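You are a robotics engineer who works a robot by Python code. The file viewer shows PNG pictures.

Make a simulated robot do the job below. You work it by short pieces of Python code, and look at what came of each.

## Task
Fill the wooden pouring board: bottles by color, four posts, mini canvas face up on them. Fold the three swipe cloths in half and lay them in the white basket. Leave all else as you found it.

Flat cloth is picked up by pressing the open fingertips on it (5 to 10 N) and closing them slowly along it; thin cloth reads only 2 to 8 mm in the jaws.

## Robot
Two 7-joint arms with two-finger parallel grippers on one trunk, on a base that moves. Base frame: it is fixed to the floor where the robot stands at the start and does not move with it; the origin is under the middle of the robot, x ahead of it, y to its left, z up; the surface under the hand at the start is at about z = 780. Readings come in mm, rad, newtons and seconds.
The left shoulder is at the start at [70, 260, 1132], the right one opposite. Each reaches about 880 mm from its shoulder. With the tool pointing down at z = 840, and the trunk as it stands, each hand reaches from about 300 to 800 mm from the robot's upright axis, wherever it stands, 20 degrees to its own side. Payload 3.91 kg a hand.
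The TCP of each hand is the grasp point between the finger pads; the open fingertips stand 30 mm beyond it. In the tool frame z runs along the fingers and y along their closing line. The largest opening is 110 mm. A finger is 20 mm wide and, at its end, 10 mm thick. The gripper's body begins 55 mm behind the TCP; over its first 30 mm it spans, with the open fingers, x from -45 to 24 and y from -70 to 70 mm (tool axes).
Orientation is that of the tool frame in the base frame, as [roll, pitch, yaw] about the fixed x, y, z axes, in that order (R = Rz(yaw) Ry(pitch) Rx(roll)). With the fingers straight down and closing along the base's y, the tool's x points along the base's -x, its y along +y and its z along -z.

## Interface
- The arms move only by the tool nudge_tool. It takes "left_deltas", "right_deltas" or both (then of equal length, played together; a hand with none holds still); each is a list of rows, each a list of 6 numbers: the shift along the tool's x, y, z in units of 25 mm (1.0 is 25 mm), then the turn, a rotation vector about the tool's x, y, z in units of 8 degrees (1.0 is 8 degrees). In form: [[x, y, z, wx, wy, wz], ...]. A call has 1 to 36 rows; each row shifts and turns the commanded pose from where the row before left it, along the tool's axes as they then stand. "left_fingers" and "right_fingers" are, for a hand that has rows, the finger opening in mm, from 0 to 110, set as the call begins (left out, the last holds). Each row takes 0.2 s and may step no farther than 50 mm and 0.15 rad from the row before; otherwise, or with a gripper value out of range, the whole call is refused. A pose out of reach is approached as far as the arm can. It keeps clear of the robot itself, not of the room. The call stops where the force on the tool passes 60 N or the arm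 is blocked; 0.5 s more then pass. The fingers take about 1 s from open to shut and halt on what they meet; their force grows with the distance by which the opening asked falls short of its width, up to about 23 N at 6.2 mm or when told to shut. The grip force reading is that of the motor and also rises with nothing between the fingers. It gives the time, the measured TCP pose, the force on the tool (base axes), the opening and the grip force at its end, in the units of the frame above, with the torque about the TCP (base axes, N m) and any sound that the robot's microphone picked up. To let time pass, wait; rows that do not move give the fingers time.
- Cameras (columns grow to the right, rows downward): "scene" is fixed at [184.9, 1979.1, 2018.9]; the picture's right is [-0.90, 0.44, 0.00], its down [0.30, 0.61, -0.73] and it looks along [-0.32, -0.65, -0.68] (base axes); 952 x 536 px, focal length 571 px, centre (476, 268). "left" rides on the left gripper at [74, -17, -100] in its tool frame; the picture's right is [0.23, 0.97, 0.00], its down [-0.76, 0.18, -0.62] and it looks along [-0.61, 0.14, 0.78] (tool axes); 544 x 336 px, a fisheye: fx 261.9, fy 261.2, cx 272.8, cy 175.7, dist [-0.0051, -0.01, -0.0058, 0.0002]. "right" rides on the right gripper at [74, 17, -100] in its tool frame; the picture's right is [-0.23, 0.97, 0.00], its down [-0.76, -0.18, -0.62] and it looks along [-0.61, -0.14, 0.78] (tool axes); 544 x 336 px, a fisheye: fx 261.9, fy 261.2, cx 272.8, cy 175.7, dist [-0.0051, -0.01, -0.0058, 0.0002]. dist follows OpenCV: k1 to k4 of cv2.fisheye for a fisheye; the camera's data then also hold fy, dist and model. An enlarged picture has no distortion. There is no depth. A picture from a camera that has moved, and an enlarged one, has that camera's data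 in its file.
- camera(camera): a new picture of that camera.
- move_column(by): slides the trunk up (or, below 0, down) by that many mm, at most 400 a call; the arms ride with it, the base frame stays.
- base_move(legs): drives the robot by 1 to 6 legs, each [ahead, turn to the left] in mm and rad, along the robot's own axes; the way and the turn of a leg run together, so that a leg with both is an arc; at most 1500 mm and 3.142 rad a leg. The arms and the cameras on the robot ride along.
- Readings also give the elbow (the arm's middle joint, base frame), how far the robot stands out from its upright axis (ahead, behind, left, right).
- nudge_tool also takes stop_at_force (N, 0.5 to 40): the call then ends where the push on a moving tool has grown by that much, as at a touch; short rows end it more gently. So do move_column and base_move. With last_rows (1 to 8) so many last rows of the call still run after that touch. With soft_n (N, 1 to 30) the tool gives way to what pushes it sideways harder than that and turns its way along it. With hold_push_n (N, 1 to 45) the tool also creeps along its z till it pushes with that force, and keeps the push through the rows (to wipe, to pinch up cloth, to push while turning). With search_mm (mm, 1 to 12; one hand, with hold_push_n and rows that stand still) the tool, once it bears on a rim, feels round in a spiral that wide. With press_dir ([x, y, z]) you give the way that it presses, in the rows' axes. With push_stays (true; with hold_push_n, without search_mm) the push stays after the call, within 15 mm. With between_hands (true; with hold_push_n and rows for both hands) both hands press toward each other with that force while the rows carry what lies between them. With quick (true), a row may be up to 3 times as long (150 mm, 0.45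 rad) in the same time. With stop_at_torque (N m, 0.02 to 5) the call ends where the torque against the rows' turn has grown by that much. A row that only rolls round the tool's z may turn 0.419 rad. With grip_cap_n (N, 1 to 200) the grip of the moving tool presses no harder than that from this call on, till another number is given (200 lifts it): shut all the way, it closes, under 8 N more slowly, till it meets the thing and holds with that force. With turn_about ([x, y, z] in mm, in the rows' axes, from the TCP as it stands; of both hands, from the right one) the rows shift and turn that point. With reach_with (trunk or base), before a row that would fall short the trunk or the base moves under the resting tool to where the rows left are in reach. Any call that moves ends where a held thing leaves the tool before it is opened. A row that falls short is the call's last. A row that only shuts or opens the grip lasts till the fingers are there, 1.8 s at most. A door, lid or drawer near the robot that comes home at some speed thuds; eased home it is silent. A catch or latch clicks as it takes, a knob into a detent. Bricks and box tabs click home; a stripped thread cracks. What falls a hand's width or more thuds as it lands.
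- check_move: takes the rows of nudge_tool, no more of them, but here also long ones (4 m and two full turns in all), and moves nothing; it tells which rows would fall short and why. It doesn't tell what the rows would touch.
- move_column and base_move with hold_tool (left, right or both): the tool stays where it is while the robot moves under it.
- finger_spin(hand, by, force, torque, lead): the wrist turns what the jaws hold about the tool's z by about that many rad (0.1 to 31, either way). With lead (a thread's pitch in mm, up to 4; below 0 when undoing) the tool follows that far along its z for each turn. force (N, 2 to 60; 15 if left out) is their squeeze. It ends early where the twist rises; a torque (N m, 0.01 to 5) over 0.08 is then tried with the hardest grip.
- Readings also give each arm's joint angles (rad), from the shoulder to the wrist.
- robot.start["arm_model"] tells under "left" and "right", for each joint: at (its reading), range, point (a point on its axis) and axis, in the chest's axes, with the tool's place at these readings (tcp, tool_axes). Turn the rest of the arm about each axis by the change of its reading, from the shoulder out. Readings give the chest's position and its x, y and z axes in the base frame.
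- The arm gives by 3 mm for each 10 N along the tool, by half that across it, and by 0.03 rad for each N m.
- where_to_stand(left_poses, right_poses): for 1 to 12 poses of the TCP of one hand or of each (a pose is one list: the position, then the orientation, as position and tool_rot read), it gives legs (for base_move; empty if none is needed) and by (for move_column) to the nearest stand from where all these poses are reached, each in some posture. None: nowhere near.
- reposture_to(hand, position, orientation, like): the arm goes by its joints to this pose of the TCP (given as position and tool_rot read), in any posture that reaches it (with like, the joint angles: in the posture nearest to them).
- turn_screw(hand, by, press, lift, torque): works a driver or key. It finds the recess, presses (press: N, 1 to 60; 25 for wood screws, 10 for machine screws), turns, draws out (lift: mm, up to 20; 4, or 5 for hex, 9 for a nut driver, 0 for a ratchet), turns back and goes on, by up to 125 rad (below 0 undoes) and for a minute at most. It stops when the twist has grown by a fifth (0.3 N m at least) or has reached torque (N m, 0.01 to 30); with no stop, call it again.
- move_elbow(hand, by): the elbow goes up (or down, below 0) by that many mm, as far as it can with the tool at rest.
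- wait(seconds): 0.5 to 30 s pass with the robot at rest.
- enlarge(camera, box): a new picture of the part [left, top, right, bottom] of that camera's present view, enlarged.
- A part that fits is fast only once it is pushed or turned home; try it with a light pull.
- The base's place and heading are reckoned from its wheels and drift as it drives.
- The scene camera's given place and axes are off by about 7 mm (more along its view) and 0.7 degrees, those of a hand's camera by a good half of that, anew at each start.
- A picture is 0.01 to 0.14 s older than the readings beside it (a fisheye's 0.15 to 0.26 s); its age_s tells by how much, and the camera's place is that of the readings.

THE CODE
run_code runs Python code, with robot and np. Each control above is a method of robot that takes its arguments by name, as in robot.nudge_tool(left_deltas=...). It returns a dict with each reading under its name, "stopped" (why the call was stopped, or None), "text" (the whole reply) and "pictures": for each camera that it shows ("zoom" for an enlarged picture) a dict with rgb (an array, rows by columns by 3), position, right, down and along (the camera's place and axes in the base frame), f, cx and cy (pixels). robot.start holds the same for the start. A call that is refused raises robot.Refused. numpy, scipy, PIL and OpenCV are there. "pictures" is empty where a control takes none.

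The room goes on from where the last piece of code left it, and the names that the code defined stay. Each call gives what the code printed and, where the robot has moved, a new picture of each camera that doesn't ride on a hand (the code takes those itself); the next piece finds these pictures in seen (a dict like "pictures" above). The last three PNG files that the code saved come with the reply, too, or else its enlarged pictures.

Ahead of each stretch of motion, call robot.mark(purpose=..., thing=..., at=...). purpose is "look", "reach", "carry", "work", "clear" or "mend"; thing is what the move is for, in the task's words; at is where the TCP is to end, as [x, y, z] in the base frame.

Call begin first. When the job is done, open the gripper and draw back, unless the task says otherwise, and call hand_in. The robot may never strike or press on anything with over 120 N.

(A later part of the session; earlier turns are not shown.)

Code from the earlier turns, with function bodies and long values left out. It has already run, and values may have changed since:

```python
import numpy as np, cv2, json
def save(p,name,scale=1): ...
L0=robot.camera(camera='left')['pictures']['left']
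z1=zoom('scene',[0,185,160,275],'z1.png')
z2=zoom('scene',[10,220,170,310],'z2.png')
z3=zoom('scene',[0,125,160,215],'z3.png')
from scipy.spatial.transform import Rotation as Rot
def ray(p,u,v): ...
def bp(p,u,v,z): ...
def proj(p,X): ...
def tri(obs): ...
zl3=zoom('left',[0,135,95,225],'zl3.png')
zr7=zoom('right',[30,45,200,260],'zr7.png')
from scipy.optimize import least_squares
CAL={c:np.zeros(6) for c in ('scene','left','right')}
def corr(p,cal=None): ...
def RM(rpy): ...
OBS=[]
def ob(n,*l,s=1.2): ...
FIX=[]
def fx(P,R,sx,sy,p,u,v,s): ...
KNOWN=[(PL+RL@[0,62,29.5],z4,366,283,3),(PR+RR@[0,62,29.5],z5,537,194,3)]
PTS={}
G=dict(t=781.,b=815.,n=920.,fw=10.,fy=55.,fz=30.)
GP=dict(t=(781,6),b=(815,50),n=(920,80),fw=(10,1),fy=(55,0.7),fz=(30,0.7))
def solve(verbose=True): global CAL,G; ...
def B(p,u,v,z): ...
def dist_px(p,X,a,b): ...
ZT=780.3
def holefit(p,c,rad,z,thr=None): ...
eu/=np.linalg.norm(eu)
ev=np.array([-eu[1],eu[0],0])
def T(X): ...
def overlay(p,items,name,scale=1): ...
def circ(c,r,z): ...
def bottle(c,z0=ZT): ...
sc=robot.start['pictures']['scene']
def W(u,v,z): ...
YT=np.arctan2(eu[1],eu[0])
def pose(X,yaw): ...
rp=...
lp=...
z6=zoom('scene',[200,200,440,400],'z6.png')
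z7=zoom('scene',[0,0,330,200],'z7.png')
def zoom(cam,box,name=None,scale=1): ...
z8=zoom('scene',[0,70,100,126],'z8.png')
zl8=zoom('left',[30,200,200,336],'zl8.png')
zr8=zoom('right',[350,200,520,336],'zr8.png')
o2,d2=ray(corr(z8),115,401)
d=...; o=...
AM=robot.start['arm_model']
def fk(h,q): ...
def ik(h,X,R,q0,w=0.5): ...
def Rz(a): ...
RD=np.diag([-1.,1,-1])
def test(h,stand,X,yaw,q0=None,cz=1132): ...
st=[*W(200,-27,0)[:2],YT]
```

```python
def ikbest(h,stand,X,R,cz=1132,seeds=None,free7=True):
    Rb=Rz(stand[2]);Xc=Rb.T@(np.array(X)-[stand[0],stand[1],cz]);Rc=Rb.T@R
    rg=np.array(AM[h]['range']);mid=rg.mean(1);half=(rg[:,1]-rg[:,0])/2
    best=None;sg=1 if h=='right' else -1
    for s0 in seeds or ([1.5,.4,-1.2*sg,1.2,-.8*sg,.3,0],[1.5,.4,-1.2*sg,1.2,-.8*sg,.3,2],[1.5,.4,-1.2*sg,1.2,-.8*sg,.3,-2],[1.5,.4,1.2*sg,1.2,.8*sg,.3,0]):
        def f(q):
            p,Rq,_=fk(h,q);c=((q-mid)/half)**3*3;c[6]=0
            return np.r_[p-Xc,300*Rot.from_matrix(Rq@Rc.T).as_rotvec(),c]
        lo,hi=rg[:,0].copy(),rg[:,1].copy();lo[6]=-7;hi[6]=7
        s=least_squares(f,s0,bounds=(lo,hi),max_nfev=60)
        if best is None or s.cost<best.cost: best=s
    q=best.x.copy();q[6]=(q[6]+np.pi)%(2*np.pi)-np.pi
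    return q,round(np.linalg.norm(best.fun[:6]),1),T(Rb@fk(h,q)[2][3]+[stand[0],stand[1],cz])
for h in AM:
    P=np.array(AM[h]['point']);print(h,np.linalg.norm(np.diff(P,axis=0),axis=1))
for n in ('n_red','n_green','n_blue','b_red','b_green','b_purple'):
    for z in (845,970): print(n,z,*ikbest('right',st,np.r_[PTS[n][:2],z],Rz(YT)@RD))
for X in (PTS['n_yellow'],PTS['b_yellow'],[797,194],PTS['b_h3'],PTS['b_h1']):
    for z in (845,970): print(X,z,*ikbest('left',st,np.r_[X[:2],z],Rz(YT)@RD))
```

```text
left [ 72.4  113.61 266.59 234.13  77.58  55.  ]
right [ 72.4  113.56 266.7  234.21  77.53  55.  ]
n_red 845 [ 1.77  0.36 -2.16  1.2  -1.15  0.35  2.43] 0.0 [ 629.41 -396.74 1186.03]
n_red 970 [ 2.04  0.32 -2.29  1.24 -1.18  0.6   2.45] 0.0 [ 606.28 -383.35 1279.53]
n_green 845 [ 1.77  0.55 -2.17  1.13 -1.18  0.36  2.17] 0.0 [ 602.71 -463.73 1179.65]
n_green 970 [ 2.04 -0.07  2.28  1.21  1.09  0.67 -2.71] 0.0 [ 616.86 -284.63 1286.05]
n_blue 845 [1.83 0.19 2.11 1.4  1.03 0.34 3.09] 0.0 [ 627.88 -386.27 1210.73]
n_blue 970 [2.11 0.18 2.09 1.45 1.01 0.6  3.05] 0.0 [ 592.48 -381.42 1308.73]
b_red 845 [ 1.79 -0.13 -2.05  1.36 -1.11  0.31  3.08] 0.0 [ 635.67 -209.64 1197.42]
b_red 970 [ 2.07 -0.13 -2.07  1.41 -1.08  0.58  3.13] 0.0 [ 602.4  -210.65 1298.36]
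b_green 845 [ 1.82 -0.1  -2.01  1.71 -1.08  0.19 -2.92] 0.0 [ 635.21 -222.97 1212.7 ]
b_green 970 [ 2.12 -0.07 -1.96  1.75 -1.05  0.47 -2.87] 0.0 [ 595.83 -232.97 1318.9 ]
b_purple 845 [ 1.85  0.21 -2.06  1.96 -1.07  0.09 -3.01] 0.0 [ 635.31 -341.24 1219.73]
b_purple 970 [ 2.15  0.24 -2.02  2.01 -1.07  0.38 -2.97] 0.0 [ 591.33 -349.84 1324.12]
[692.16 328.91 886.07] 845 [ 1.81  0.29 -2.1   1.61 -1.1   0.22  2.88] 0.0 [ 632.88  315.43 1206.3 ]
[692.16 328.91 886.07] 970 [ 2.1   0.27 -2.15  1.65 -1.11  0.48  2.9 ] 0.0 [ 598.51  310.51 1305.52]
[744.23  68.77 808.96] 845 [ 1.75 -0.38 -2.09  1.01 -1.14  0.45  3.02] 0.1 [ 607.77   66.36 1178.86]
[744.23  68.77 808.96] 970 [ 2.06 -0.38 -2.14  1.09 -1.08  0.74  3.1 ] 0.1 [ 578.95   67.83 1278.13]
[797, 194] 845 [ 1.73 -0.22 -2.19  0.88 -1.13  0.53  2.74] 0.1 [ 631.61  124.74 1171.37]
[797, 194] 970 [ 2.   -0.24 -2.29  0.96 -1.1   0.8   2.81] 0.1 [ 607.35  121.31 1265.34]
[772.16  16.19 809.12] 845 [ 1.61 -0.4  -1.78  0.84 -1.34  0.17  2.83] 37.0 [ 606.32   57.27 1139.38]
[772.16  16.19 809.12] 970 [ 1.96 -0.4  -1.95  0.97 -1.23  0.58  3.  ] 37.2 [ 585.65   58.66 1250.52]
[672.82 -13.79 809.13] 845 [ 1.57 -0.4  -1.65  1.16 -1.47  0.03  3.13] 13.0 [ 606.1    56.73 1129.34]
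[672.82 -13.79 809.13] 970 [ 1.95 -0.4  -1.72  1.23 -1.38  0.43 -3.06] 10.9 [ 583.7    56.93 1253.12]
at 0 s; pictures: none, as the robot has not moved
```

```python
print('table back edge',T(B(z2,2,215,ZT)),T(B(z2,160,528,ZT)))
print('wall foot',T(B(L0,280,96,0)),T(B(L0,500,108,0)),T(B(sc,185,535,0)),T(B(sc,130,450,0)))
def Ry(a): return Rot.from_rotvec([0,a,0]).as_matrix()
R00=np.diag([1.,-1,-1])
def RT(yaw,tilt): return Rz(YT+np.radians(yaw))@Ry(-np.radians(tilt))@R00
st=[*W(148,-20,0)[:2],YT]
seeds=None
for n,yaw in (('n_red',0),('n_green',-5),('n_orange',-5),('n_purple',-10),('n_blue',-15),('b_red',20),('b_green',20),('b_purple',20),('b_h1',30),('b_h4',20)):
    for z in (850,970): print(n,z,*ikbest('right',st,np.r_[PTS[n][:2],z],RT(yaw,30),seeds=[[1.8,.3,-2,1.5,-1,.5,0]]))
for X,yaw in (([797,194],0),([653,259],-5)):
    for z in (845,970): print(X,z,*ikbest('right',st,np.r_[X[:2],z],RT(yaw,20),seeds=[[1.8,.3,-2,1.5,-1,.5,0]]))
for sd in ([1.8,.3,-2,1.5,-1,.5,0],[1.8,.3,2,1.5,1,.5,0]):
  print(sd)
  for X,yaw in ((W(660,230,0),-5),(PTS['n_yellow'],-10),(PTS['b_yellow'],-40)):
    for z in (850,970): print(X,z,*ikbest('left',st,np.r_[X[:2],z],RT(yaw,30),seeds=[sd]))
  print('canvas',*ikbest('left',st,W(698,-168,865),RT(-90,20),seeds=[sd]),*ikbest('right',st,W(637,108,840),RT(90,20),seeds=[sd]))
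```

```text
table back edge [ 881.74 -172.8   780.3 ] [876.74 143.78 780.3 ]
wall foot [869.35 358.87   0.  ] [ 855.1  1670.34    0.  ] [877.72 590.16   0.  ] [908.93 131.37  -0.  ]
n_red 850 [ 1.58  0.59 -1.76  1.46 -1.03 -0.36 -0.77] 0.0 [ 548.72 -466.62 1129.16]
n_red 970 [ 1.91  0.56 -1.94  1.51 -1.09 -0.13 -0.62] 0.0 [ 537.78 -458.08 1233.17]
n_green 850 [ 1.53  0.8  -1.68  1.41 -1.01 -0.33 -0.94] 0.0 [ 502.94 -530.79 1118.01]
n_green 970 [ 1.9   0.77 -1.91  1.46 -1.11 -0.12 -0.8 ] 0.0 [ 496.95 -523.94 1215.38]
n_orange 850 [ 1.6   0.92 -1.78  1.79 -1.06 -0.44 -0.7 ] 0.0 [ 470.38 -563.94 1131.83]
n_orange 970 [ 2.01  0.89 -1.99  1.84 -1.15 -0.2  -0.56] 0.0 [ 459.77 -555.76 1231.06]
n_purple 850 [ 1.54  1.1  -1.69  1.76 -1.05 -0.42 -0.83] 0.0 [ 417.51 -603.19 1121.31]
n_purple 970 [ 2.01  1.06 -1.96  1.81 -1.19 -0.2  -0.69] 0.0 [ 411.82 -597.11 1211.  ]
n_blue 850 [ 1.42  1.25 -1.54  1.6  -1.01 -0.34 -1.05] 0.0 [ 364.17 -630.14 1110.71]
n_blue 970 [ 1.98  1.23 -1.88  1.64 -1.22 -0.18 -0.94] 0.0 [ 363.34 -627.18 1184.46]
b_red 850 [ 1.67  0.06 -1.89  1.62 -1.06 -0.4  -0.4 ] 0.0 [ 596.52 -274.94 1159.06]
b_red 970 [ 1.98  0.05 -1.92  1.69 -1.05 -0.13 -0.27] 0.0 [ 570.15 -271.98 1273.32]
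b_green 850 [ 1.77  0.   -1.99  1.92 -1.09 -0.48 -0.04] 0.0 [ 591.45 -252.54 1193.64]
b_green 970 [ 2.08  0.02 -1.94  1.99 -1.06 -0.19  0.04] 0.0 [ 553.34 -260.36 1308.63]
b_purple 850 [ 1.75  0.36 -2.    2.13 -1.06 -0.56 -0.23] 0.0 [ 578.09 -389.21 1182.41]
b_purple 970 [ 2.08  0.37 -1.98  2.21 -1.06 -0.26 -0.12] 0.0 [ 540.76 -391.   1298.3 ]
b_h1 850 [ 1.64  0.66 -1.87  2.21 -1.02 -0.54 -0.67] 0.0 [ 535.62 -487.77 1145.37]
b_h1 970 [ 2.02  0.64 -1.91  2.28 -1.05 -0.23 -0.48] 0.0 [ 511.   -482.9  1263.22]
b_h4 850 [ 1.55  0.81 -1.71  1.82 -0.99 -0.36 -1.  ] 0.0 [ 500.48 -533.69 1120.76]
b_h4 970 [ 1.93  0.79 -1.87  1.88 -1.06 -0.13 -0.83] 0.0 [ 490.73 -527.87 1223.96]
[797, 194] 845 [ 1.64 -0.12 -1.93  0.96 -1.15 -0.05 -0.45] 0.0 [ 589.66 -205.07 1147.53]
[797, 194] 970 [ 1.94 -0.14 -2.06  1.04 -1.15  0.26 -0.34] 0.1 [ 569.21 -199.31 1250.84]
[653, 259] 845 [ 1.74 -0.33 -1.99  1.25 -1.21 -0.05  0.12] 0.1 [ 563.68 -130.3  1177.02]
[653, 259] 970 [ 2.06 -0.33 -2.01  1.33 -1.16  0.25  0.19] 0.1 [ 531.54 -131.95 1286.01]
[1.8, 0.3, -2, 1.5, -1, 0.5, 0]
[575.56 396.52   0.  ] 850 [ 1.75  0.7  -2.02  2.21 -1.1  -0.6  -0.24] 0.0 [ 522.79  462.28 1173.  ]
[575.56 396.52   0.  ] 970 [ 2.13  0.68 -2.07  2.28 -1.14 -0.28 -0.12] 0.0 [ 489.62  457.06 1284.1 ]
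[692.16 328.91 886.07] 850 [ 1.67  0.44 -1.9   1.79 -1.05 -0.45 -0.46] 0.0 [ 571.78  374.73 1157.83]
[692.16 328.91 886.07] 970 [ 2.    0.42 -1.98  1.85 -1.08 -0.19 -0.33] 0.0 [ 548.19  367.94 1268.47]
[744.23  68.77 808.96] 850 [ 1.55 -0.07 -1.72  1.35 -1.01 -0.33 -0.91] 0.0 [ 592.97  182.88 1120.38]
[744.23  68.77 808.96] 970 [ 1.87 -0.08 -1.8   1.42 -1.01 -0.05 -0.71] 0.0 [ 577.47  179.35 1237.55]
canvas [ 1.66 -0.22 -1.85  1.09 -1.    0.29 -1.73] 0.1 [ 579.71  128.05 1157.68] [ 1.62 -0.11 -1.81  1.43 -0.99  0.08 -1.57] 0.0 [ 590.53 -208.52 1142.09]
[1.8, 0.3, 2, 1.5, 1, 0.5, 0]
[575.56 396.52   0.  ] 850 [ 2.05 -0.4   2.57  2.21  0.76 -0.57 -0.1 ] 9.5 [ 544.96  107.66 1272.21]
[575.56 396.52   0.  ] 970 [ 2.4  -0.4   2.57  2.28  0.77 -0.27 -0.13] 10.0 [ 476.58  107.64 1376.42]
[692.16 328.91 886.07] 850 [ 1.99 -0.4   2.57  1.75  0.78 -0.28  0.1 ] 61.4 [ 553.13  107.66 1251.34]
[692.16 328.91 886.07] 970 [ 2.26 -0.4   2.57  1.8   0.86 -0.04  0.11] 61.4 [ 507.58  107.65 1338.72]
[744.23  68.77 808.96] 850 [ 1.47 -0.4   2.43  0.03  1.11  0.54  0.88] 107.5 [ 569.89  110.85 1072.71]
[744.23  68.77 808.96] 970 [ 1.71 -0.4   2.57  0.03  1.34  0.68  1.06] 100.2 [ 572.89  107.68 1156.08]
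canvas [ 1.48 -0.4   2.57  0.03  1.4   0.59  0.22] 67.6 [ 569.17  107.7  1075.45] [ 1.43 -0.4   2.57  0.03  1.47  0.61  0.23] 101.8 [ 565.36 -148.17 1055.1 ]
at 0 s; pictures: none, as the robot has not moved
```

```python
STATE=dict(robot.start)
def upd(r):
    for k,v in r.items():
        if k not in('pictures',): STATE[k]=v
    return r
def cur(h): return np.array(STATE[h+'_position'],float),RM(STATE[h+'_tool_rot'])
def rpy(R): return [float(a) for a in Rot.from_matrix(R).as_euler('xyz')]
def brief(r,hs=('left','right')):
    s=f"t={r.get('clock')} stopped={r.get('stopped')}"
    for h in hs:
        if h+'_position' in r: s+=f"\n {h} T={T(np.array(r[h+'_position']))} F={r.get(h+'_force')} w={r.get(h+'_gripper_width')} g={r.get(h+'_gripper_force')} q={r.get(h+'_joint angles')} elbow={T(np.array(r.get(h+'_elbow')))}"
    extra=[k for k in r if k not in robot.start]
    for k in extra: s+=f"\n {k}: {r[k]}"
    print(s)
Xa=W(668,185,985);Ra=RT(-15,30)
Xn=Rz(-YT)@(Xa-[st[0],st[1],0])+[-3,-.8,0];Rn=Rz(-YT)@Ra
q,e=ik('left',Xn-[0,0,1132],Rn,np.array([2.2,.5,-2.1,2.1,-1.1,-.25,-.3]));print(Xn,q,e)
robot.mark(purpose='reach',thing='yellow bottle',at=[float(a) for a in Xn])
r=upd(robot.reposture_to(hand='left',position=[float(a) for a in Xn],orientation=rpy(Rn),like=[float(a) for a in q]))
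print(r['text'])
```

```text
[517.  204.2 985. ] [ 2.17  0.6  -2.08  2.25 -1.03 -0.22 -0.25] 0.00020392438695975484
clock: 5.4
left_position: [517.3, 204.6, 985.2]
left_tool_rot: [3.138, -0.522, -0.258]
left_force: [0.1, -0.8, -0.6]
left_wrist_torque: [0.07, -0.01, 0.05]
left_gripper_width: 110.0
left_gripper_force: 0.2
left_joint angles: [2.138, 0.616, -2.028, 2.244, -1.068, -0.218, -0.25]
left_elbow: [351.0, 456.0, 1295.0]
right_position: [386.5, 9.2, 987.2]
right_tool_rot: [-3.142, 0.0, -3.142]
right_force: [0.0, 0.0, -0.3]
right_wrist_torque: [0.0, 0.01, 0.0]
right_gripper_width: 110.0
right_gripper_force: 0.1
right_joint angles: [2.065, -0.009, -1.707, 1.99, -1.234, 0.393, -2.683]
right_elbow: [405.0, -226.0, 1308.0]
trunk travel left (down, up): [-642.0, 298.0]
robot x, y, heading: [-3.0, -0.8, -0.001]
stands out: [560.0, 280.0, 530.0, 320.0]
chest position: [0.1, 0.1, 1132.5]
chest axes: [[1.0, 0.0, -0.0001], [0.0, 1.0, -0.0001], [0.0001, 0.0001, 1.0]]
at 5 s; pictures: scene
```

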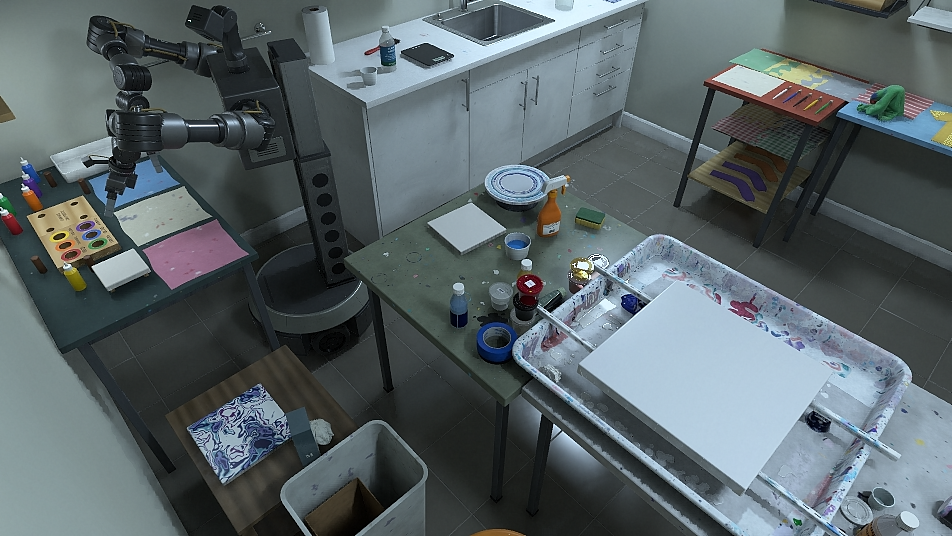

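```python
def cam(c,name=None,scale=2):
    p=robot.camera(camera=c)['pictures'][c];p['cam']=c
    if name: save(p,name,scale)
    return p
L1=cam('left','L1.png')
def zoomat(c,p,X,half,name=None,scale=2):
    uv=proj(corr(p),X).mean(0);H,Wd=p['rgb'].shape[:2]
    b=[int(max(0,uv[0]-half)),int(max(0,uv[1]-half)),int(min(Wd,uv[0]+half)),int(min(H,uv[1]+half))]
    return zoom(c,b,name,scale)
print(proj(corr(L1),[PTS[n] for n in ('b_green','b_h2','b_red','n_yellow','t_crA','t_pinkD')]))
za=zoomat('left',L1,[PTS['b_blue'],PTS['b_yellow']],85,'za.png')
```

```text
[[282.75  52.43]
 [448.51  29.41]
 [260.37  -1.77]
 [125.72  -4.99]
 [414.86  93.09]
 [ 86.35 214.25]]
at 5 s; pictures: L1.png, za.png
```

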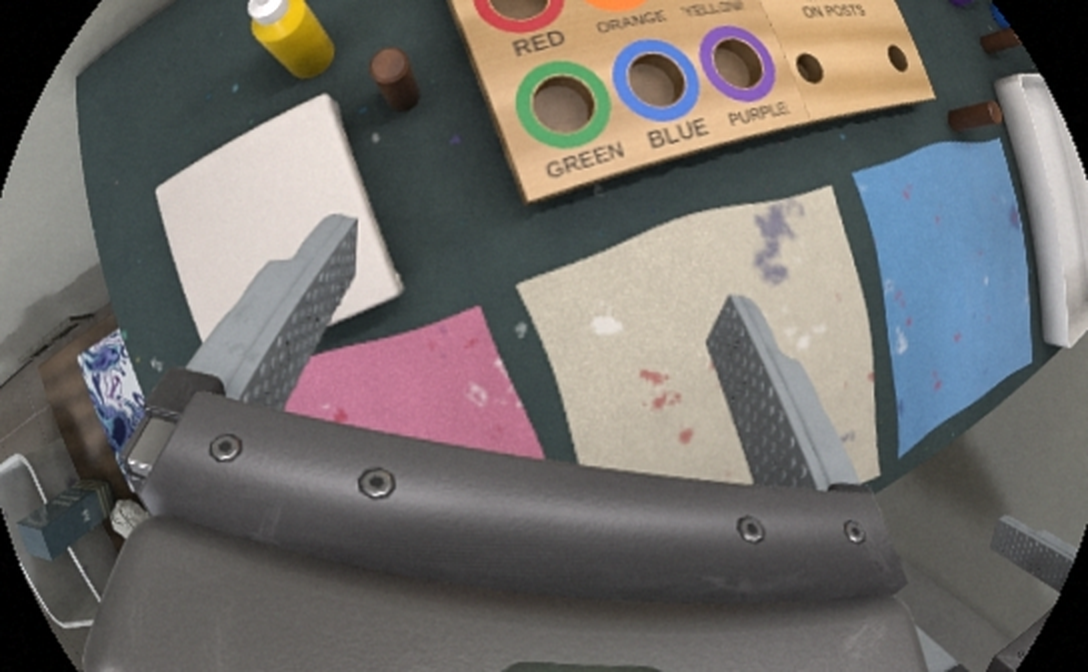

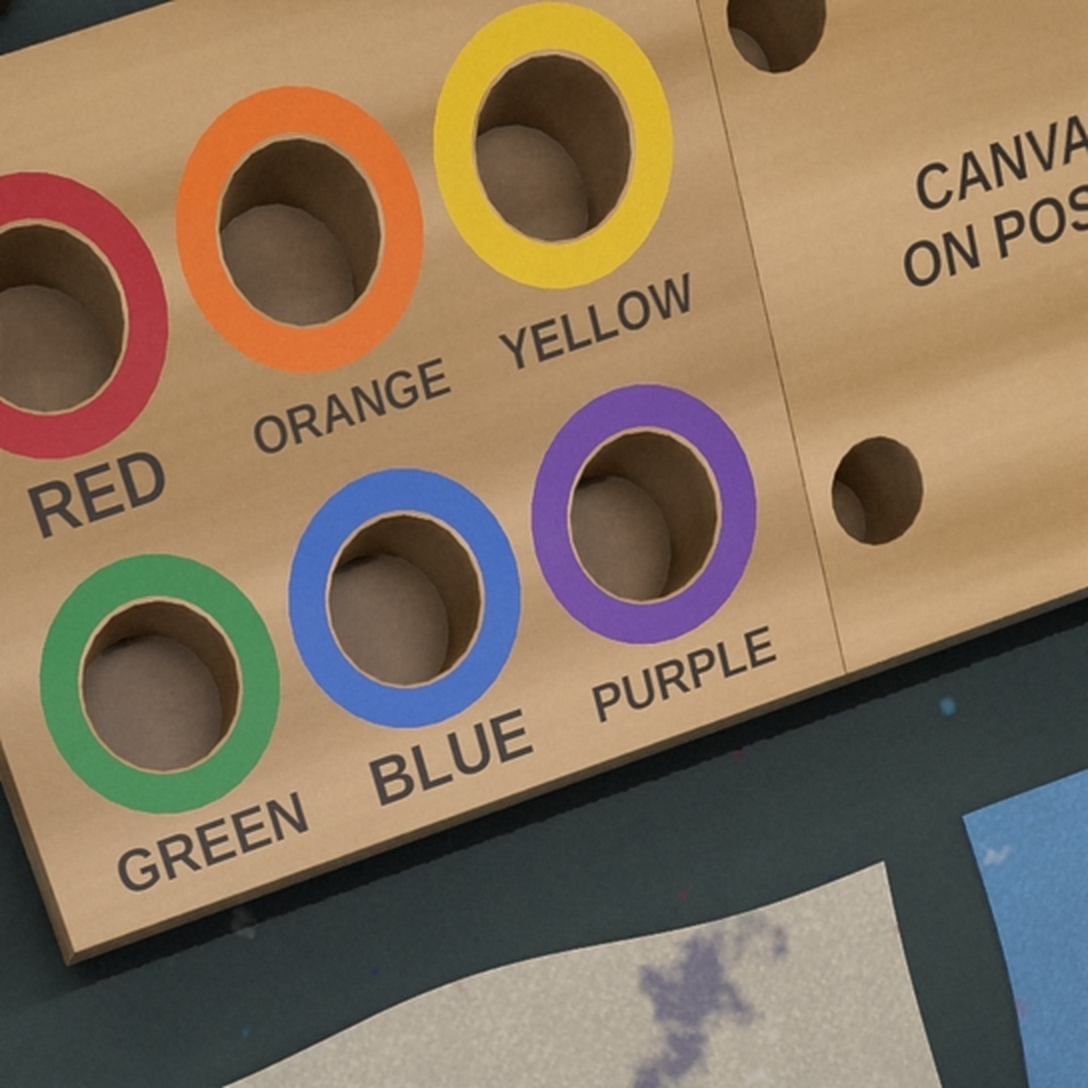

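```python
HOLES=dict(green=18.4,blue=18.4,purple=18.4,yellow=18.4,orange=18.4,red=18.4,h1=12,h2=12,h3=12,h4=12)
def holeobs(p,names,s=0.8,add=True):
    out={}
    for n in names:
        c=PTS['b_'+n];x,e=holefit(p,c,HOLES[n],G['b']);x,e=holefit(p,x,HOLES[n],G['b'])
        uv=proj(corr(p),[x[0],x[1],G['b']])[0];print(n,x[:2]-c[:2],round(x[2],2),round(e,2));out[n]=x[:2]
        if add and e<0.35:
            OBS[:]=[o for o in OBS if not(o[0]=='b_'+n and o[1] is p)]
            OBS.append(('b_'+n,p,uv[0],uv[1],s))
    return out
holeobs(z1,HOLES);holeobs(zl3,['green','blue','purple','yellow','h1','h2','h3','h4'])
holeobs(za,['green','blue','purple','yellow','orange','h1'])
zb=zoom('left',[60,0,230,170],'zb.png',2)
zc=zoom('left',[400,0,544,200],'zc.png',2)
```

```text
green [0.06 0.26] 18.42 0.13
blue [0.25 0.03] 18.41 0.11
purple [0.25 0.46] 18.37 0.14
yellow [-0.2   0.32] 18.43 0.14
orange [-0.22  0.29] 18.39 0.13
red [-0.31  0.54] 18.43 0.15
h1 [-0.   -0.01] 11.91 0.13
h2 [ 0.1  -0.01] 11.93 0.14
h3 [ 0.14 -0.14] 12.02 0.15
h4 [ 0.17 -0.01] 12.01 0.14
green [-0.14  0.85] 18.32 0.18
blue [0.08 0.44] 18.38 0.18
purple [0.2  0.71] 18.33 0.19
yellow [-0.24  0.37] 18.44 0.22
h1 [-0.15  0.01] 11.92 0.15
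h2 [ 0.22 -0.25] 11.94 0.15
h3 [ 0.03 -0.18] 11.93 0.29
h4 [ 0.24 -0.22] 11.96 0.28
green [0.77 1.05] 18.51 0.08
blue [0.95 0.39] 18.52 0.07
purple [0.98 0.58] 18.5 0.08
yellow [0.98 0.15] 18.55 0.1
orange [0.94 0.47] 18.56 0.08
h1 [ 0.59 -0.21] 12.04 0.04
at 5 s; pictures: zb.png, zc.png
```

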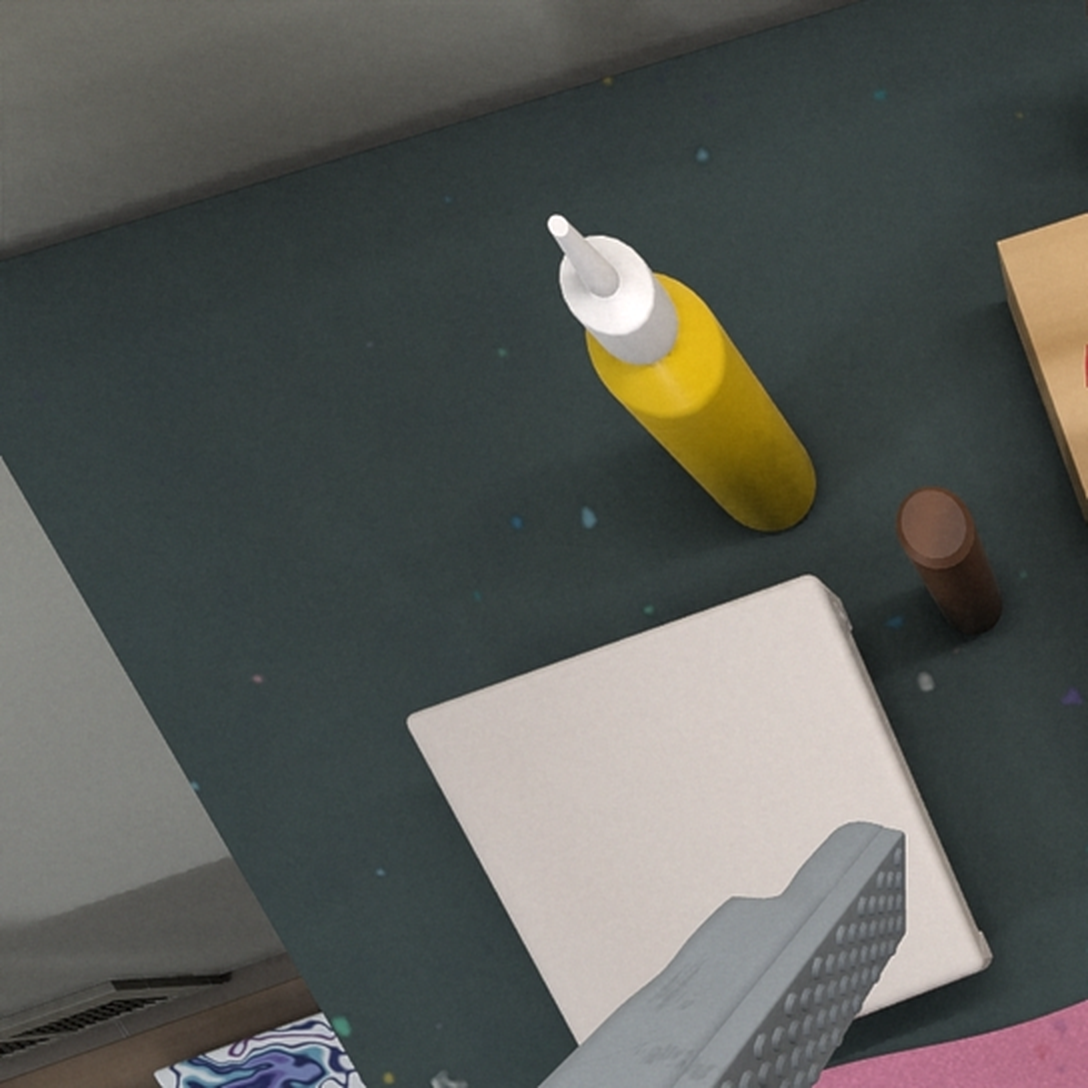

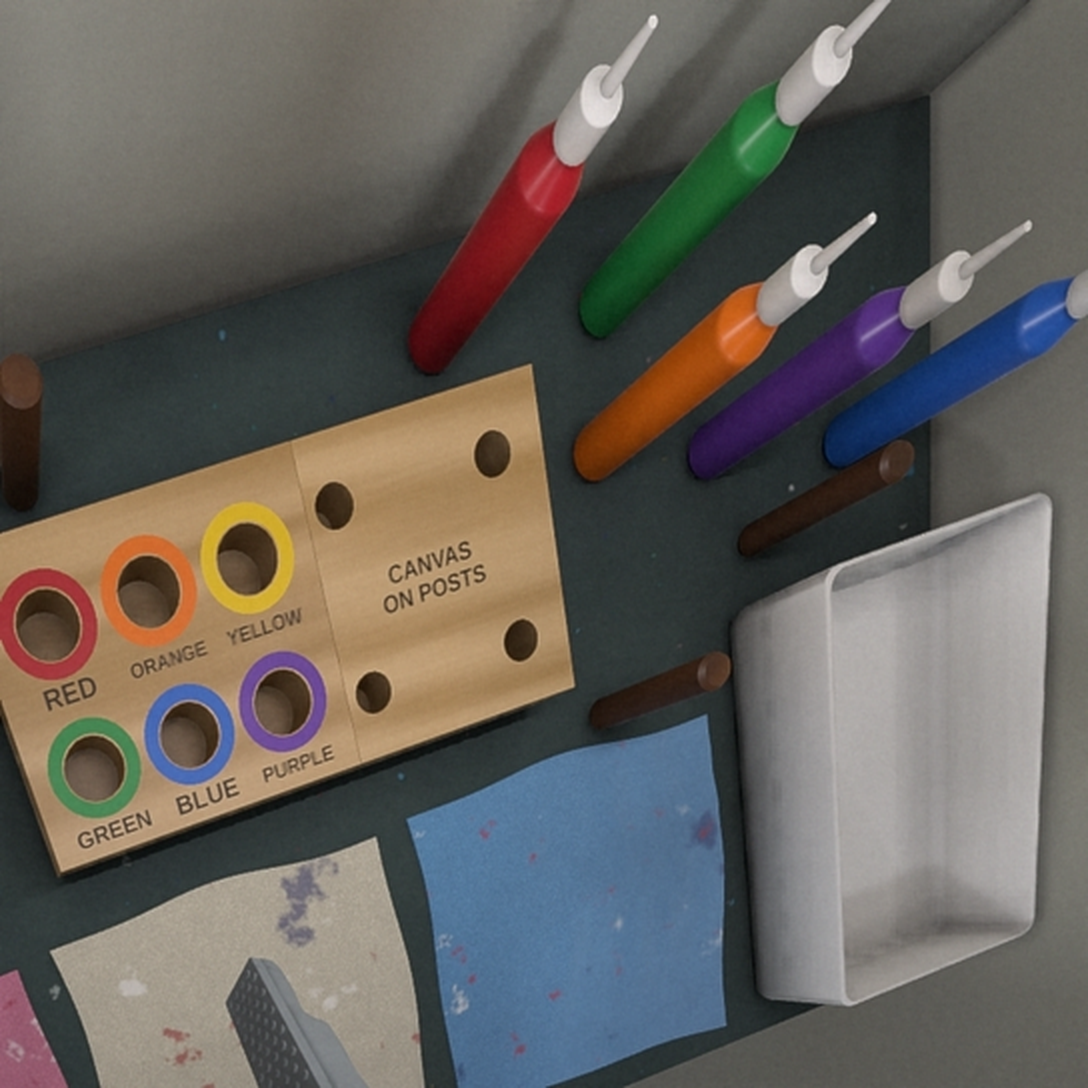

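```python
holeobs(zc,['green','blue','purple','yellow','orange','h1','h2','h3','h4'])
ob('n_yellow',(zb,279,112));ob('n_red',(zc,326.5,10.5));ob('n_orange',(zc,436,108.5));ob('n_purple',(zc,514,112.5))
G['p']=835.;GP['p']=(835,20)
ob('p_A',(z2,146,225),(zc,9,188));ob('p_B',(z2,457,219),(zb,467.5,261.5));ob('p_C',(z3,279,285),(zc,449.5,229));ob('p_D',(z3,482,326),(zc,358,334.5))
ob('t_blA',(zc,353.5,357.5));ob('t_blD',(zc,203.5,409));ob('t_blB',(zc,363,512.5));ob('t_crA',(zc,188,418.5));ob('t_crD',(zc,25,475));ob('t_pinkA',(zc,8.5,485))
ob('b_cFR',(zc,265.5,182));ob('b_cNR',(zc,287.5,343.5));ob('b_cFL',(zb,498.5,120.5))
solve()
print('basket rim',[ (T(X),e) for X,e in (tri([(corr(z3),300,188),(corr(zc),524,247)]),tri([(corr(z3),375,291),(corr(zc),415,285)]),tri([(corr(zr7),220,357),(corr(zc),423,501)]),tri([(corr(zr7),135.5,416),(corr(zc),516,464)]))])
print('canvas',[T(B(zb,u/2,v/2,826)) for u,v in ((405,716),(815,572),(985,968))])
print('table corner',T(B(zc,465,48,ZT)),T(B(zb,0,131,ZT)),T(B(zb,420,3,ZT)))
```

```text
green [0.75 1.3 ] 18.43 0.13
blue [0.86 0.64] 18.61 0.18
purple [1.23 0.77] 18.12 0.15
yellow [1.21 0.26] 18.59 0.11
orange [1.16 0.64] 18.43 0.15
h1 [ 0.83 -0.11] 11.92 0.09
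h2 [ 0.95 -0.67] 11.86 0.16
h3 [ 1.63 -0.6 ] 11.98 0.11
h4 [ 1.71 -1.03] 11.91 0.13
cost 17.902583106701222 281
scene [ 1.49 -2.85 -4.91  0.46  0.71 -0.13] +- [3.17 2.67 4.08 0.08 0.09 0.08]
left [ 1.62 -1.11 -1.59  0.15 -0.32 -0.11] +- [0.23 0.47 1.03 0.08 0.04 0.07]
right [ 6.    3.86 -1.86 -0.24  0.07  0.23] +- [0.44 0.67 1.1  0.18 0.12 0.1 ]
{'t': (np.float64(781.3), np.float64(1.1)), 'b': (np.float64(810.1), np.float64(1.1)), 'n': (np.float64(886.3), np.float64(1.2)), 'fw': (np.float64(9.8), np.float64(0.2)), 'fy': (np.float64(55.6), np.float64(0.4)), 'fz': (np.float64(29.8), np.float64(0.6)), 'p': (np.float64(839.7), np.float64(1.3))}
b_blue [649.89 106.6  810.  ] [0.55 0.58 1.16]
b_cFL [744.95 240.74 810.08] [0.75 0.72 1.19]
b_cFR [ 846.71 -102.6   810.14] [1.14 1.43 1.25]
b_cNL [573.21 190.62 810.08] [0.7  0.94 1.23]
b_cNR [ 674.8  -153.87  809.99] [1.   1.81 1.27]
b_green [632.24 165.94 810.02] [0.49 0.46 1.14]
b_h1 [672.63 -12.51 810.12] [0.68 0.89 1.19]
b_h2 [ 702.25 -112.08  810.15] [0.88 1.27 1.23]
b_h3 [772.4   16.78 809.99] [0.86 1.02 1.22]
b_h4 [801.84 -82.56 810.07] [0.98 1.22 1.23]
b_orange [726.49 129.31 810.  ] [0.65 0.57 1.17]
b_purple [667.44  47.26 810.08] [0.62 0.73 1.18]
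b_red [709.06 188.57 810.05] [0.73 1.32 1.27]
b_yellow [744.04  69.96 809.98] [0.72 0.7  1.18]
n_blue [ 844.33 -380.09  886.28] [1.47 2.78 1.32]
n_green [ 910.87 -180.98  886.28] [3.54 3.42 1.32]
n_orange [ 830.25 -185.85  886.29] [1.26 2.   1.28]
n_purple [ 833.85 -272.87  886.28] [1.35 2.28 1.28]
n_red [883.84 -63.45 886.32] [1.22 1.42 1.2 ]
n_yellow [693.25 328.01 886.21] [0.64 0.54 1.12]
p_A [796.36 198.47 839.7 ] [0.92 1.09 1.28]
p_B [653.16 263.2  839.49] [0.64 0.65 1.23]
p_C [ 781.21 -317.85  839.79] [1.37 2.59 1.4 ]
p_D [ 669.37 -213.54  839.67] [1.1  2.27 1.4 ]
t_blA [ 668.67 -304.88  781.3 ] [1.08 2.03 1.26]
t_blB [ 425.76 -369.3   781.29] [1.32 2.41 1.25]
t_blC [ 358.97 -129.48  781.36] [0.84 1.24 1.24]
t_blD [602.71 -64.63 781.31] [0.82 1.26 1.22]
t_crA [590.83 -40.49 781.25] [0.73 1.18 1.21]
t_crB [ 347.43 -106.86  781.29] [0.82 1.15 1.24]
t_crC [280.99 133.38 781.18] [0.71 0.96 1.17]
t_crD [524.43 198.12 781.67] [0.57 0.7  1.19]
t_pinkA [512.66 222.21 781.11] [0.54 0.65 1.18]
t_pinkB [269.28 156.68 781.07] [0.71 0.94 1.16]
t_pinkC [202.79 397.12 781.3 ] [0.96 1.58 1.26]
t_pinkD [445.67 461.43 781.45] [0.58 0.65 1.17]
[]
basket rim [(array([ 628.27, -660.17,  824.74]), [0.6, 0.6]), (array([ 625.79, -493.84,  825.56]), [0.4, 0.4]), (array([ 327.19, -504.77,  822.9 ]), [0.0, 0.0]), (array([ 329.23, -671.  ,  823.32]), [0.8, 0.8])]
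canvas [array([699.21, 245.94, 826.  ]), array([703.12, 120.07, 826.  ]), array([576.55, 116.07, 826.  ])]
table corner [ 889.6  -664.07  780.3 ] [871.01 321.99 780.3 ] [876.7   55.55 780.3 ]
at 5 s; pictures: none, as the robot has not moved
```

```python
robot.mark(purpose='reach',thing='yellow bottle',at=[float(a) for a in Xa])
r=upd(robot.base_move(legs=[[152,0.269]]));brief(r);print(r['robot x, y, heading'],r['chest position'])
L2=cam('left','L2.png')
zd=zoomat('left',L2,[PTS['b_blue'],PTS['b_orange']],75,'zd.png')
```

```text
t=7.4 stopped=None
 left T=[661.78 184.59 985.7 ] F=[0.2, -1.1, -0.6] w=110.0 g=0.1 q=[2.136, 0.614, -2.028, 2.246, -1.072, -0.222, -0.244] elbow=[ 497.15  435.94 1295.  ]
 right T=[531.3  -11.15 987.7 ] F=[-0.3, -0.2, 0.0] w=110.0 g=0.1 q=[2.065, -0.007, -1.707, 1.99, -1.234, 0.393, -2.683] elbow=[ 551.61 -245.8  1308.  ]
[146.7, 16.9, 0.269] [145.4, 18.6, 1132.5]
at 7 s; pictures: scene, L2.png, zd.png
```

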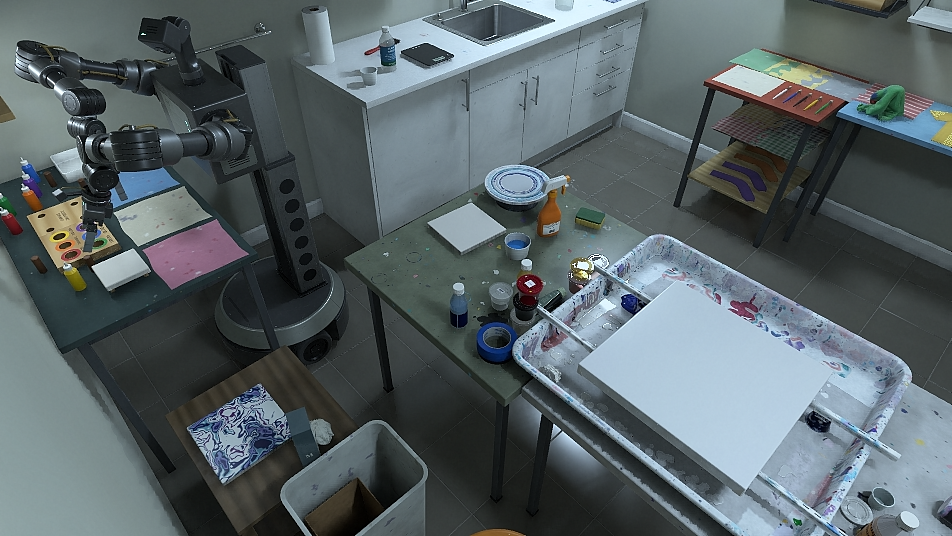

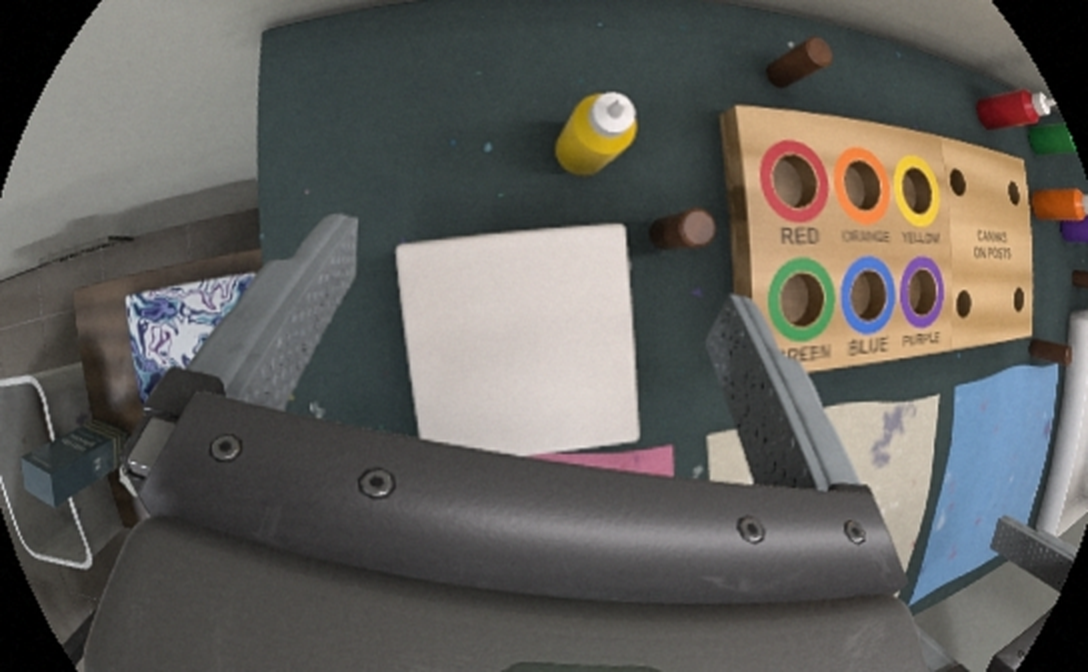

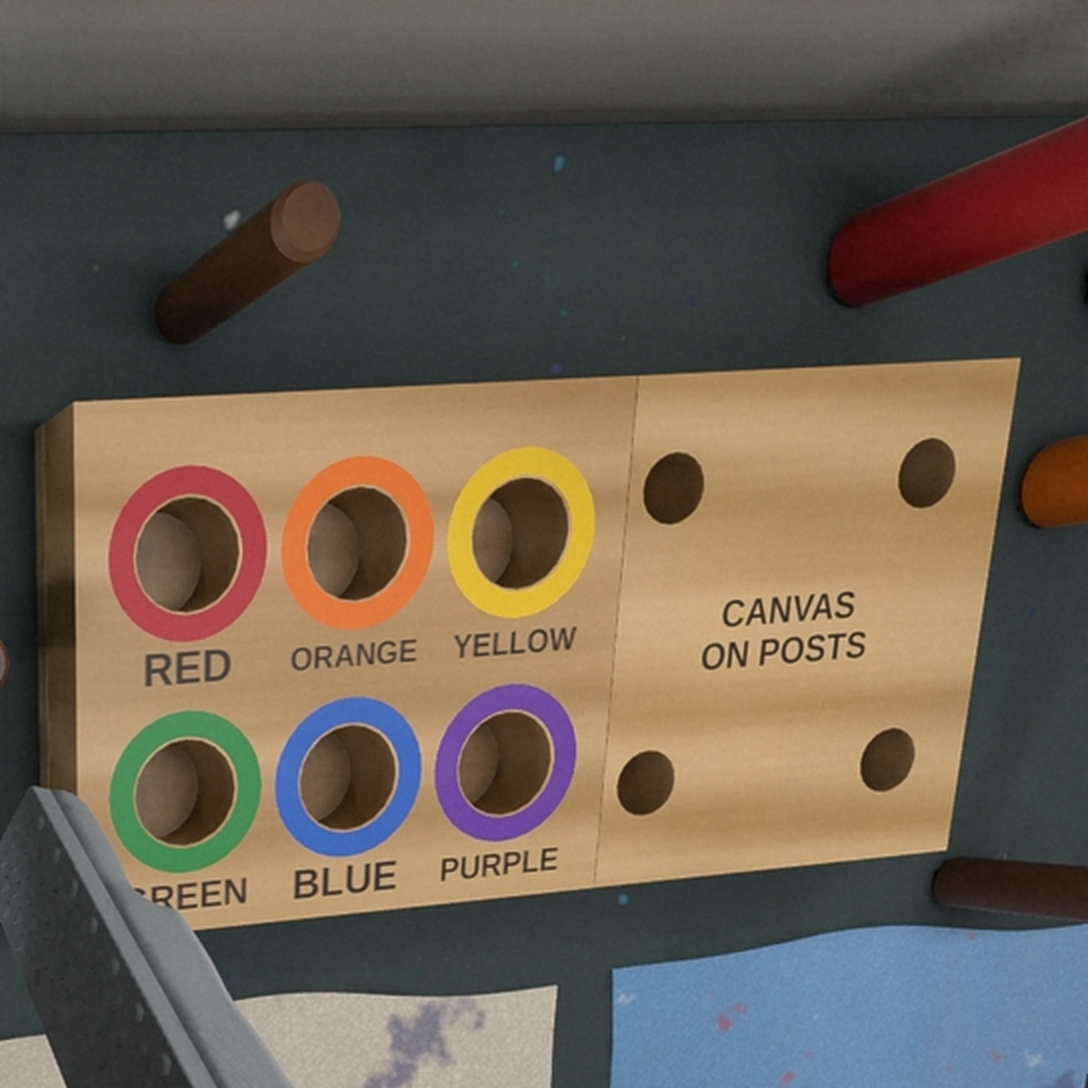

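```python
h2=holeobs(zd,HOLES,add=False)
ze=zoomat('left',L2,[[*PTS['n_yellow'][:2],840],[*PTS['p_B'][:2],830]],60,'ze.png')
print(proj(corr(ze),[PTS['n_yellow'],PTS['p_B']])*2)
```

```text
green [-0.65 -1.31] 18.3 0.11
blue [-0.51 -1.34] 18.36 0.09
purple [-0.28 -1.61] 18.26 0.08
yellow [-0.26 -1.32] 18.54 0.1
orange [-0.48 -1.25] 18.47 0.08
red [-0.78 -1.16] 18.42 0.07
h1 [-0.11 -1.67] 11.89 0.09
h2 [ 0.06 -1.83] 11.92 0.11
h3 [-0.19 -1.42] 12.0 0.09
h4 [ 0.18 -1.86] 11.96 0.08
[[410.03 303.58]
 [682.35 819.65]]
at 7 s; pictures: ze.png
```

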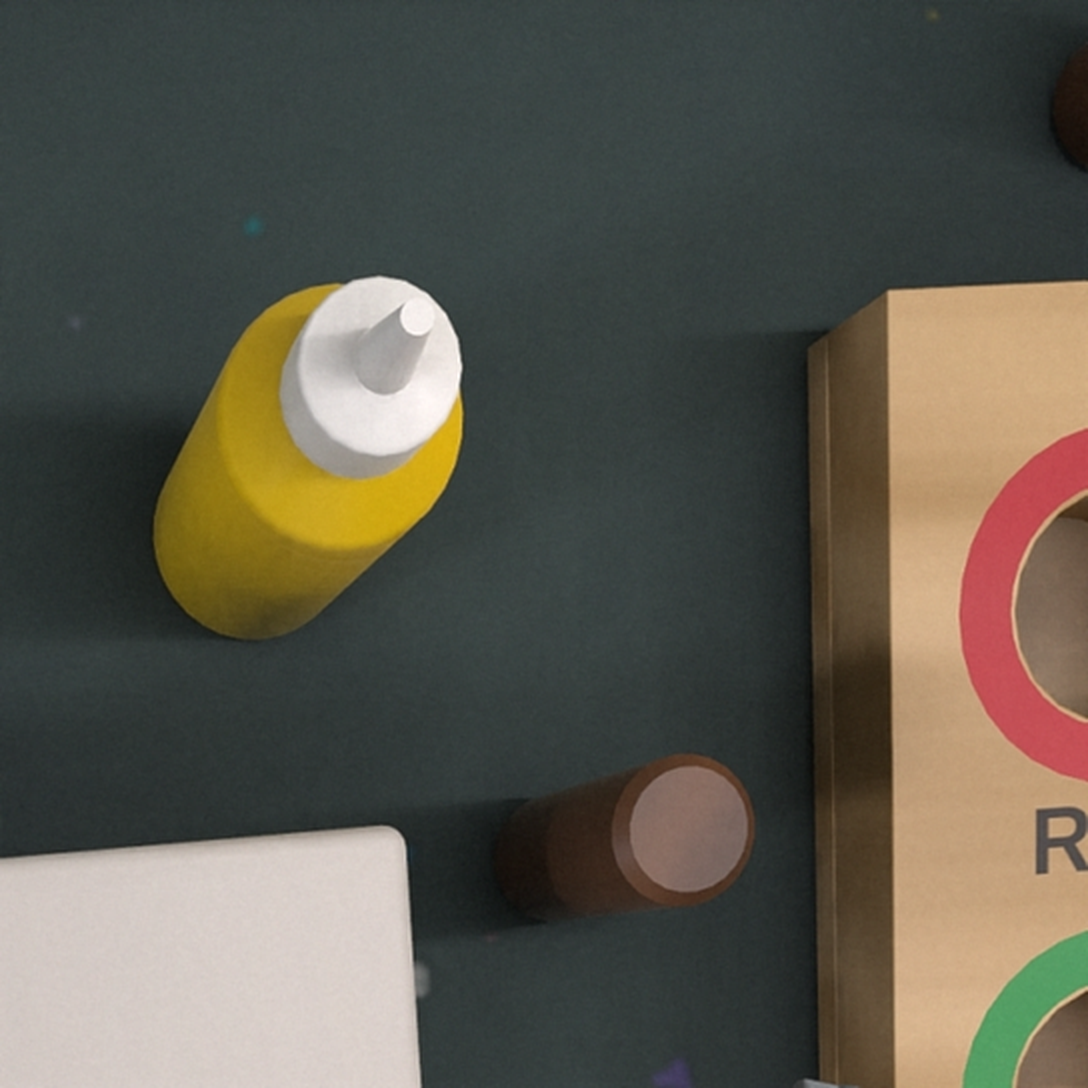

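```python
CAL['s1']=np.zeros(3);CC=np.array([700.,0,0]);STAND='s1'
def corr(p,cal=None):
    cal=cal or CAL;c=cal[p['cam']]
    A=np.array([p['right'],p['down'],p['along']],float).T
    U,_,Vt=np.linalg.svd(A);A=U@Vt
    A2=A@Rot.from_rotvec(np.radians(c[3:])).as_matrix();pos=np.array(p['position'])+A@c[:3]
    if p.get('stand'):
        s=cal[p['stand']];Rs=Rz(np.radians(s[2]));A2=Rs@A2;pos=Rs@(pos-CC)+CC+[s[0],s[1],0]
    q=dict(p);q['position']=pos;q['right'],q['down'],q['along']=A2.T
    return q
def M(X):
    s=CAL[STAND];return Rz(-np.radians(s[2]))@(np.array(X,float)-CC-[s[0],s[1],0])+CC
def Mi(X):
    s=CAL[STAND];return Rz(np.radians(s[2]))@(np.array(X,float)-CC)+CC+[s[0],s[1],0]
for p in (L2,zd,ze): p['stand']='s1'
def cam(c,name=None,scale=2):
    p=robot.camera(camera=c)['pictures'][c];p['cam']=c
    if c!='scene': p['stand']=STAND
    if name: save(p,name,scale)
    return p
def zoom(cam,box,name=None,scale=1):
    z=robot.enlarge(camera=cam,box=box)['pictures']['zoom'];z['cam']=cam
    if cam!='scene': z['stand']=STAND
    if name: save(z,name,scale)
    return z
def solve(verbose=True,show=''):
    global CAL,G
    names=sorted({o[0] for o in OBS});gk=list(G);ck=list(CAL);cl=[len(CAL[k]) for k in ck];nc=sum(cl)
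    for n in names:
        if n not in PTS:
            o=[o for o in OBS if o[0]==n]
            PTS[n]=bp(corr(o[0][1]),o[0][2],o[0][3],G[n[0]]) if n[0] in G else tri([(corr(a[1]),a[2],a[3]) for a in o])[0]
    x0=np.r_[np.concatenate([CAL[k] for k in ck]),[G[k] for k in gk],np.ravel([PTS[n] for n in names])]
    def un(x):
        return dict(zip(ck,np.split(x[:nc],np.cumsum(cl)[:-1]))),dict(zip(gk,x[nc:nc+len(gk)])),dict(zip(names,x[nc+len(gk):].reshape(-1,3)))
    def res(x,det=False):
        cal,g,P=un(x);r=[];cache={};lab=[]
        def C(p):
            if id(p) not in cache: cache[id(p)]=corr(p,cal)
            return cache[id(p)]
        for n,p,u,v,s in OBS: r+=list((proj(C(p),P[n])[0]-[u,v])/s);lab+=[(n,p['cam'])]*2
        for Pp,R,sx,sy,p,u,v,s in FIX: r+=list((proj(C(p),Pp+R@[sx*g['fw'],sy*g['fy'],g['fz']])[0]-[u,v])/s);lab+=[('fing',p['cam'])]*2
        for X,p,u,v,s in KNOWN: r+=list((proj(C(p),X)[0]-[u,v])/s);lab+=[('known',p['cam'])]*2
        if det: return r,lab
        for n in names:
            if n[0] in g: r.append((P[n][2]-g[n[0]])/0.4)
        r+=list(cal['scene']/[6,6,9,.5,.5,.5])+list(cal['left']/[3,3,4,.3,.3,.3])+list(cal['right']/[3,3,4,.3,.3,.3])
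        for k in ck[3:]: r+=list(cal[k]/[6,6,.7])
        r+=[(g[k]-GP[k][0])/GP[k][1] for k in gk]
        return np.array(r)
    s=least_squares(res,x0,loss='soft_l1',f_scale=2)
    CAL,G,P=un(s.x);PTS.update(P)
    sd=np.sqrt(np.diag(np.linalg.inv(s.jac.T@s.jac)));cs,gs,Ps=un(sd)
    if verbose:
        print('cost',s.cost,len(s.fun))
        for c in CAL: print(c,CAL[c],'+-',cs[c])
        print({k:(round(float(G[k]),1),round(float(gs[k]),1)) for k in G})
        for n in names:
            if n[0] in show: print(n,T(PTS[n]),Ps[n])
        r,lab=res(s.x,True);print([(l,round(a,1)) for a,l in zip(r,lab) if abs(a)>2])
holeobs(zd,HOLES);ob('n_yellow',(ze,208.3,157.5),s=2);ob('p_B',(ze,344,414),s=2);ob('p_A',(zd,153,109.5));ob('b_cFL',(ze,444,145),s=2);ob('b_cFL',(zd,37,201));ob('b_cFR',(zd,510,179));ob('b_cNR',(zd,473,425));ob('t_crA',(zd,278.5,492.5));ob('t_blD',(zd,306,484))
solve(show='np')
def bottle(c,z0=780.5): return [circ(c,17,z0+1),circ(c,17,z0+66),circ(c,11,z0+77),circ(c,11,z0+87),circ(c,2,z0+105.5)]
overlay(ze,bottle(PTS['n_yellow'])+[circ(PTS['p_B'],11,782),circ(PTS['p_B'],11,838)],'o1.png',2)
```

```text
green [-0.65 -1.31] 18.3 0.11
blue [-0.51 -1.34] 18.36 0.09
purple [-0.28 -1.61] 18.26 0.08
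yellow [-0.26 -1.32] 18.54 0.1
orange [-0.48 -1.25] 18.47 0.08
red [-0.78 -1.16] 18.42 0.07
h1 [-0.11 -1.67] 11.89 0.09
h2 [ 0.06 -1.83] 11.92 0.11
h3 [-0.19 -1.42] 12.0 0.09
h4 [ 0.18 -1.86] 11.96 0.08
cost 20.254179273150466 322
scene [ 1.25 -2.71 -4.01  0.46  0.71 -0.13] +- [3.12 2.54 3.88 0.07 0.08 0.07]
left [ 1.72 -1.03 -1.29  0.18 -0.34 -0.11] +- [0.21 0.45 0.93 0.06 0.03 0.07]
right [ 5.94  3.91 -1.6  -0.21  0.08  0.23] +- [0.41 0.66 1.03 0.17 0.11 0.1 ]
s1 [ 0.14  1.18 -0.13] +- [0.33 0.4  0.07]
{'t': (781.2, 1.1), 'b': (810.1, 1.1), 'n': (886.1, 1.1), 'fw': (9.8, 0.2), 'fy': (55.5, 0.3), 'fz': (29.7, 0.6), 'p': (839.6, 1.2)}
n_blue [ 713.5  -590.08  886.12] [1.41 2.53 1.18]
n_green [ 830.54 -415.9   886.12] [3.22 2.99 1.18]
n_orange [ 751.35 -398.92  886.12] [1.19 1.79 1.17]
n_purple [ 731.78 -483.73  886.11] [1.28 2.03 1.17]
n_red [ 835.42 -295.16  886.16] [1.16 1.32 1.14]
n_yellow [755.25 132.86 886.09] [0.59 0.45 1.08]
p_A [820.39 -19.63 839.58] [0.85 0.83 1.22]
p_B [699.4   81.05 839.47] [0.57 0.53 1.2 ]
p_C [ 669.14 -513.21  839.61] [1.3  2.28 1.27]
p_D [ 588.94 -382.92  839.56] [1.06 2.01 1.28]
[]
at 7 s; pictures: o1.png
```

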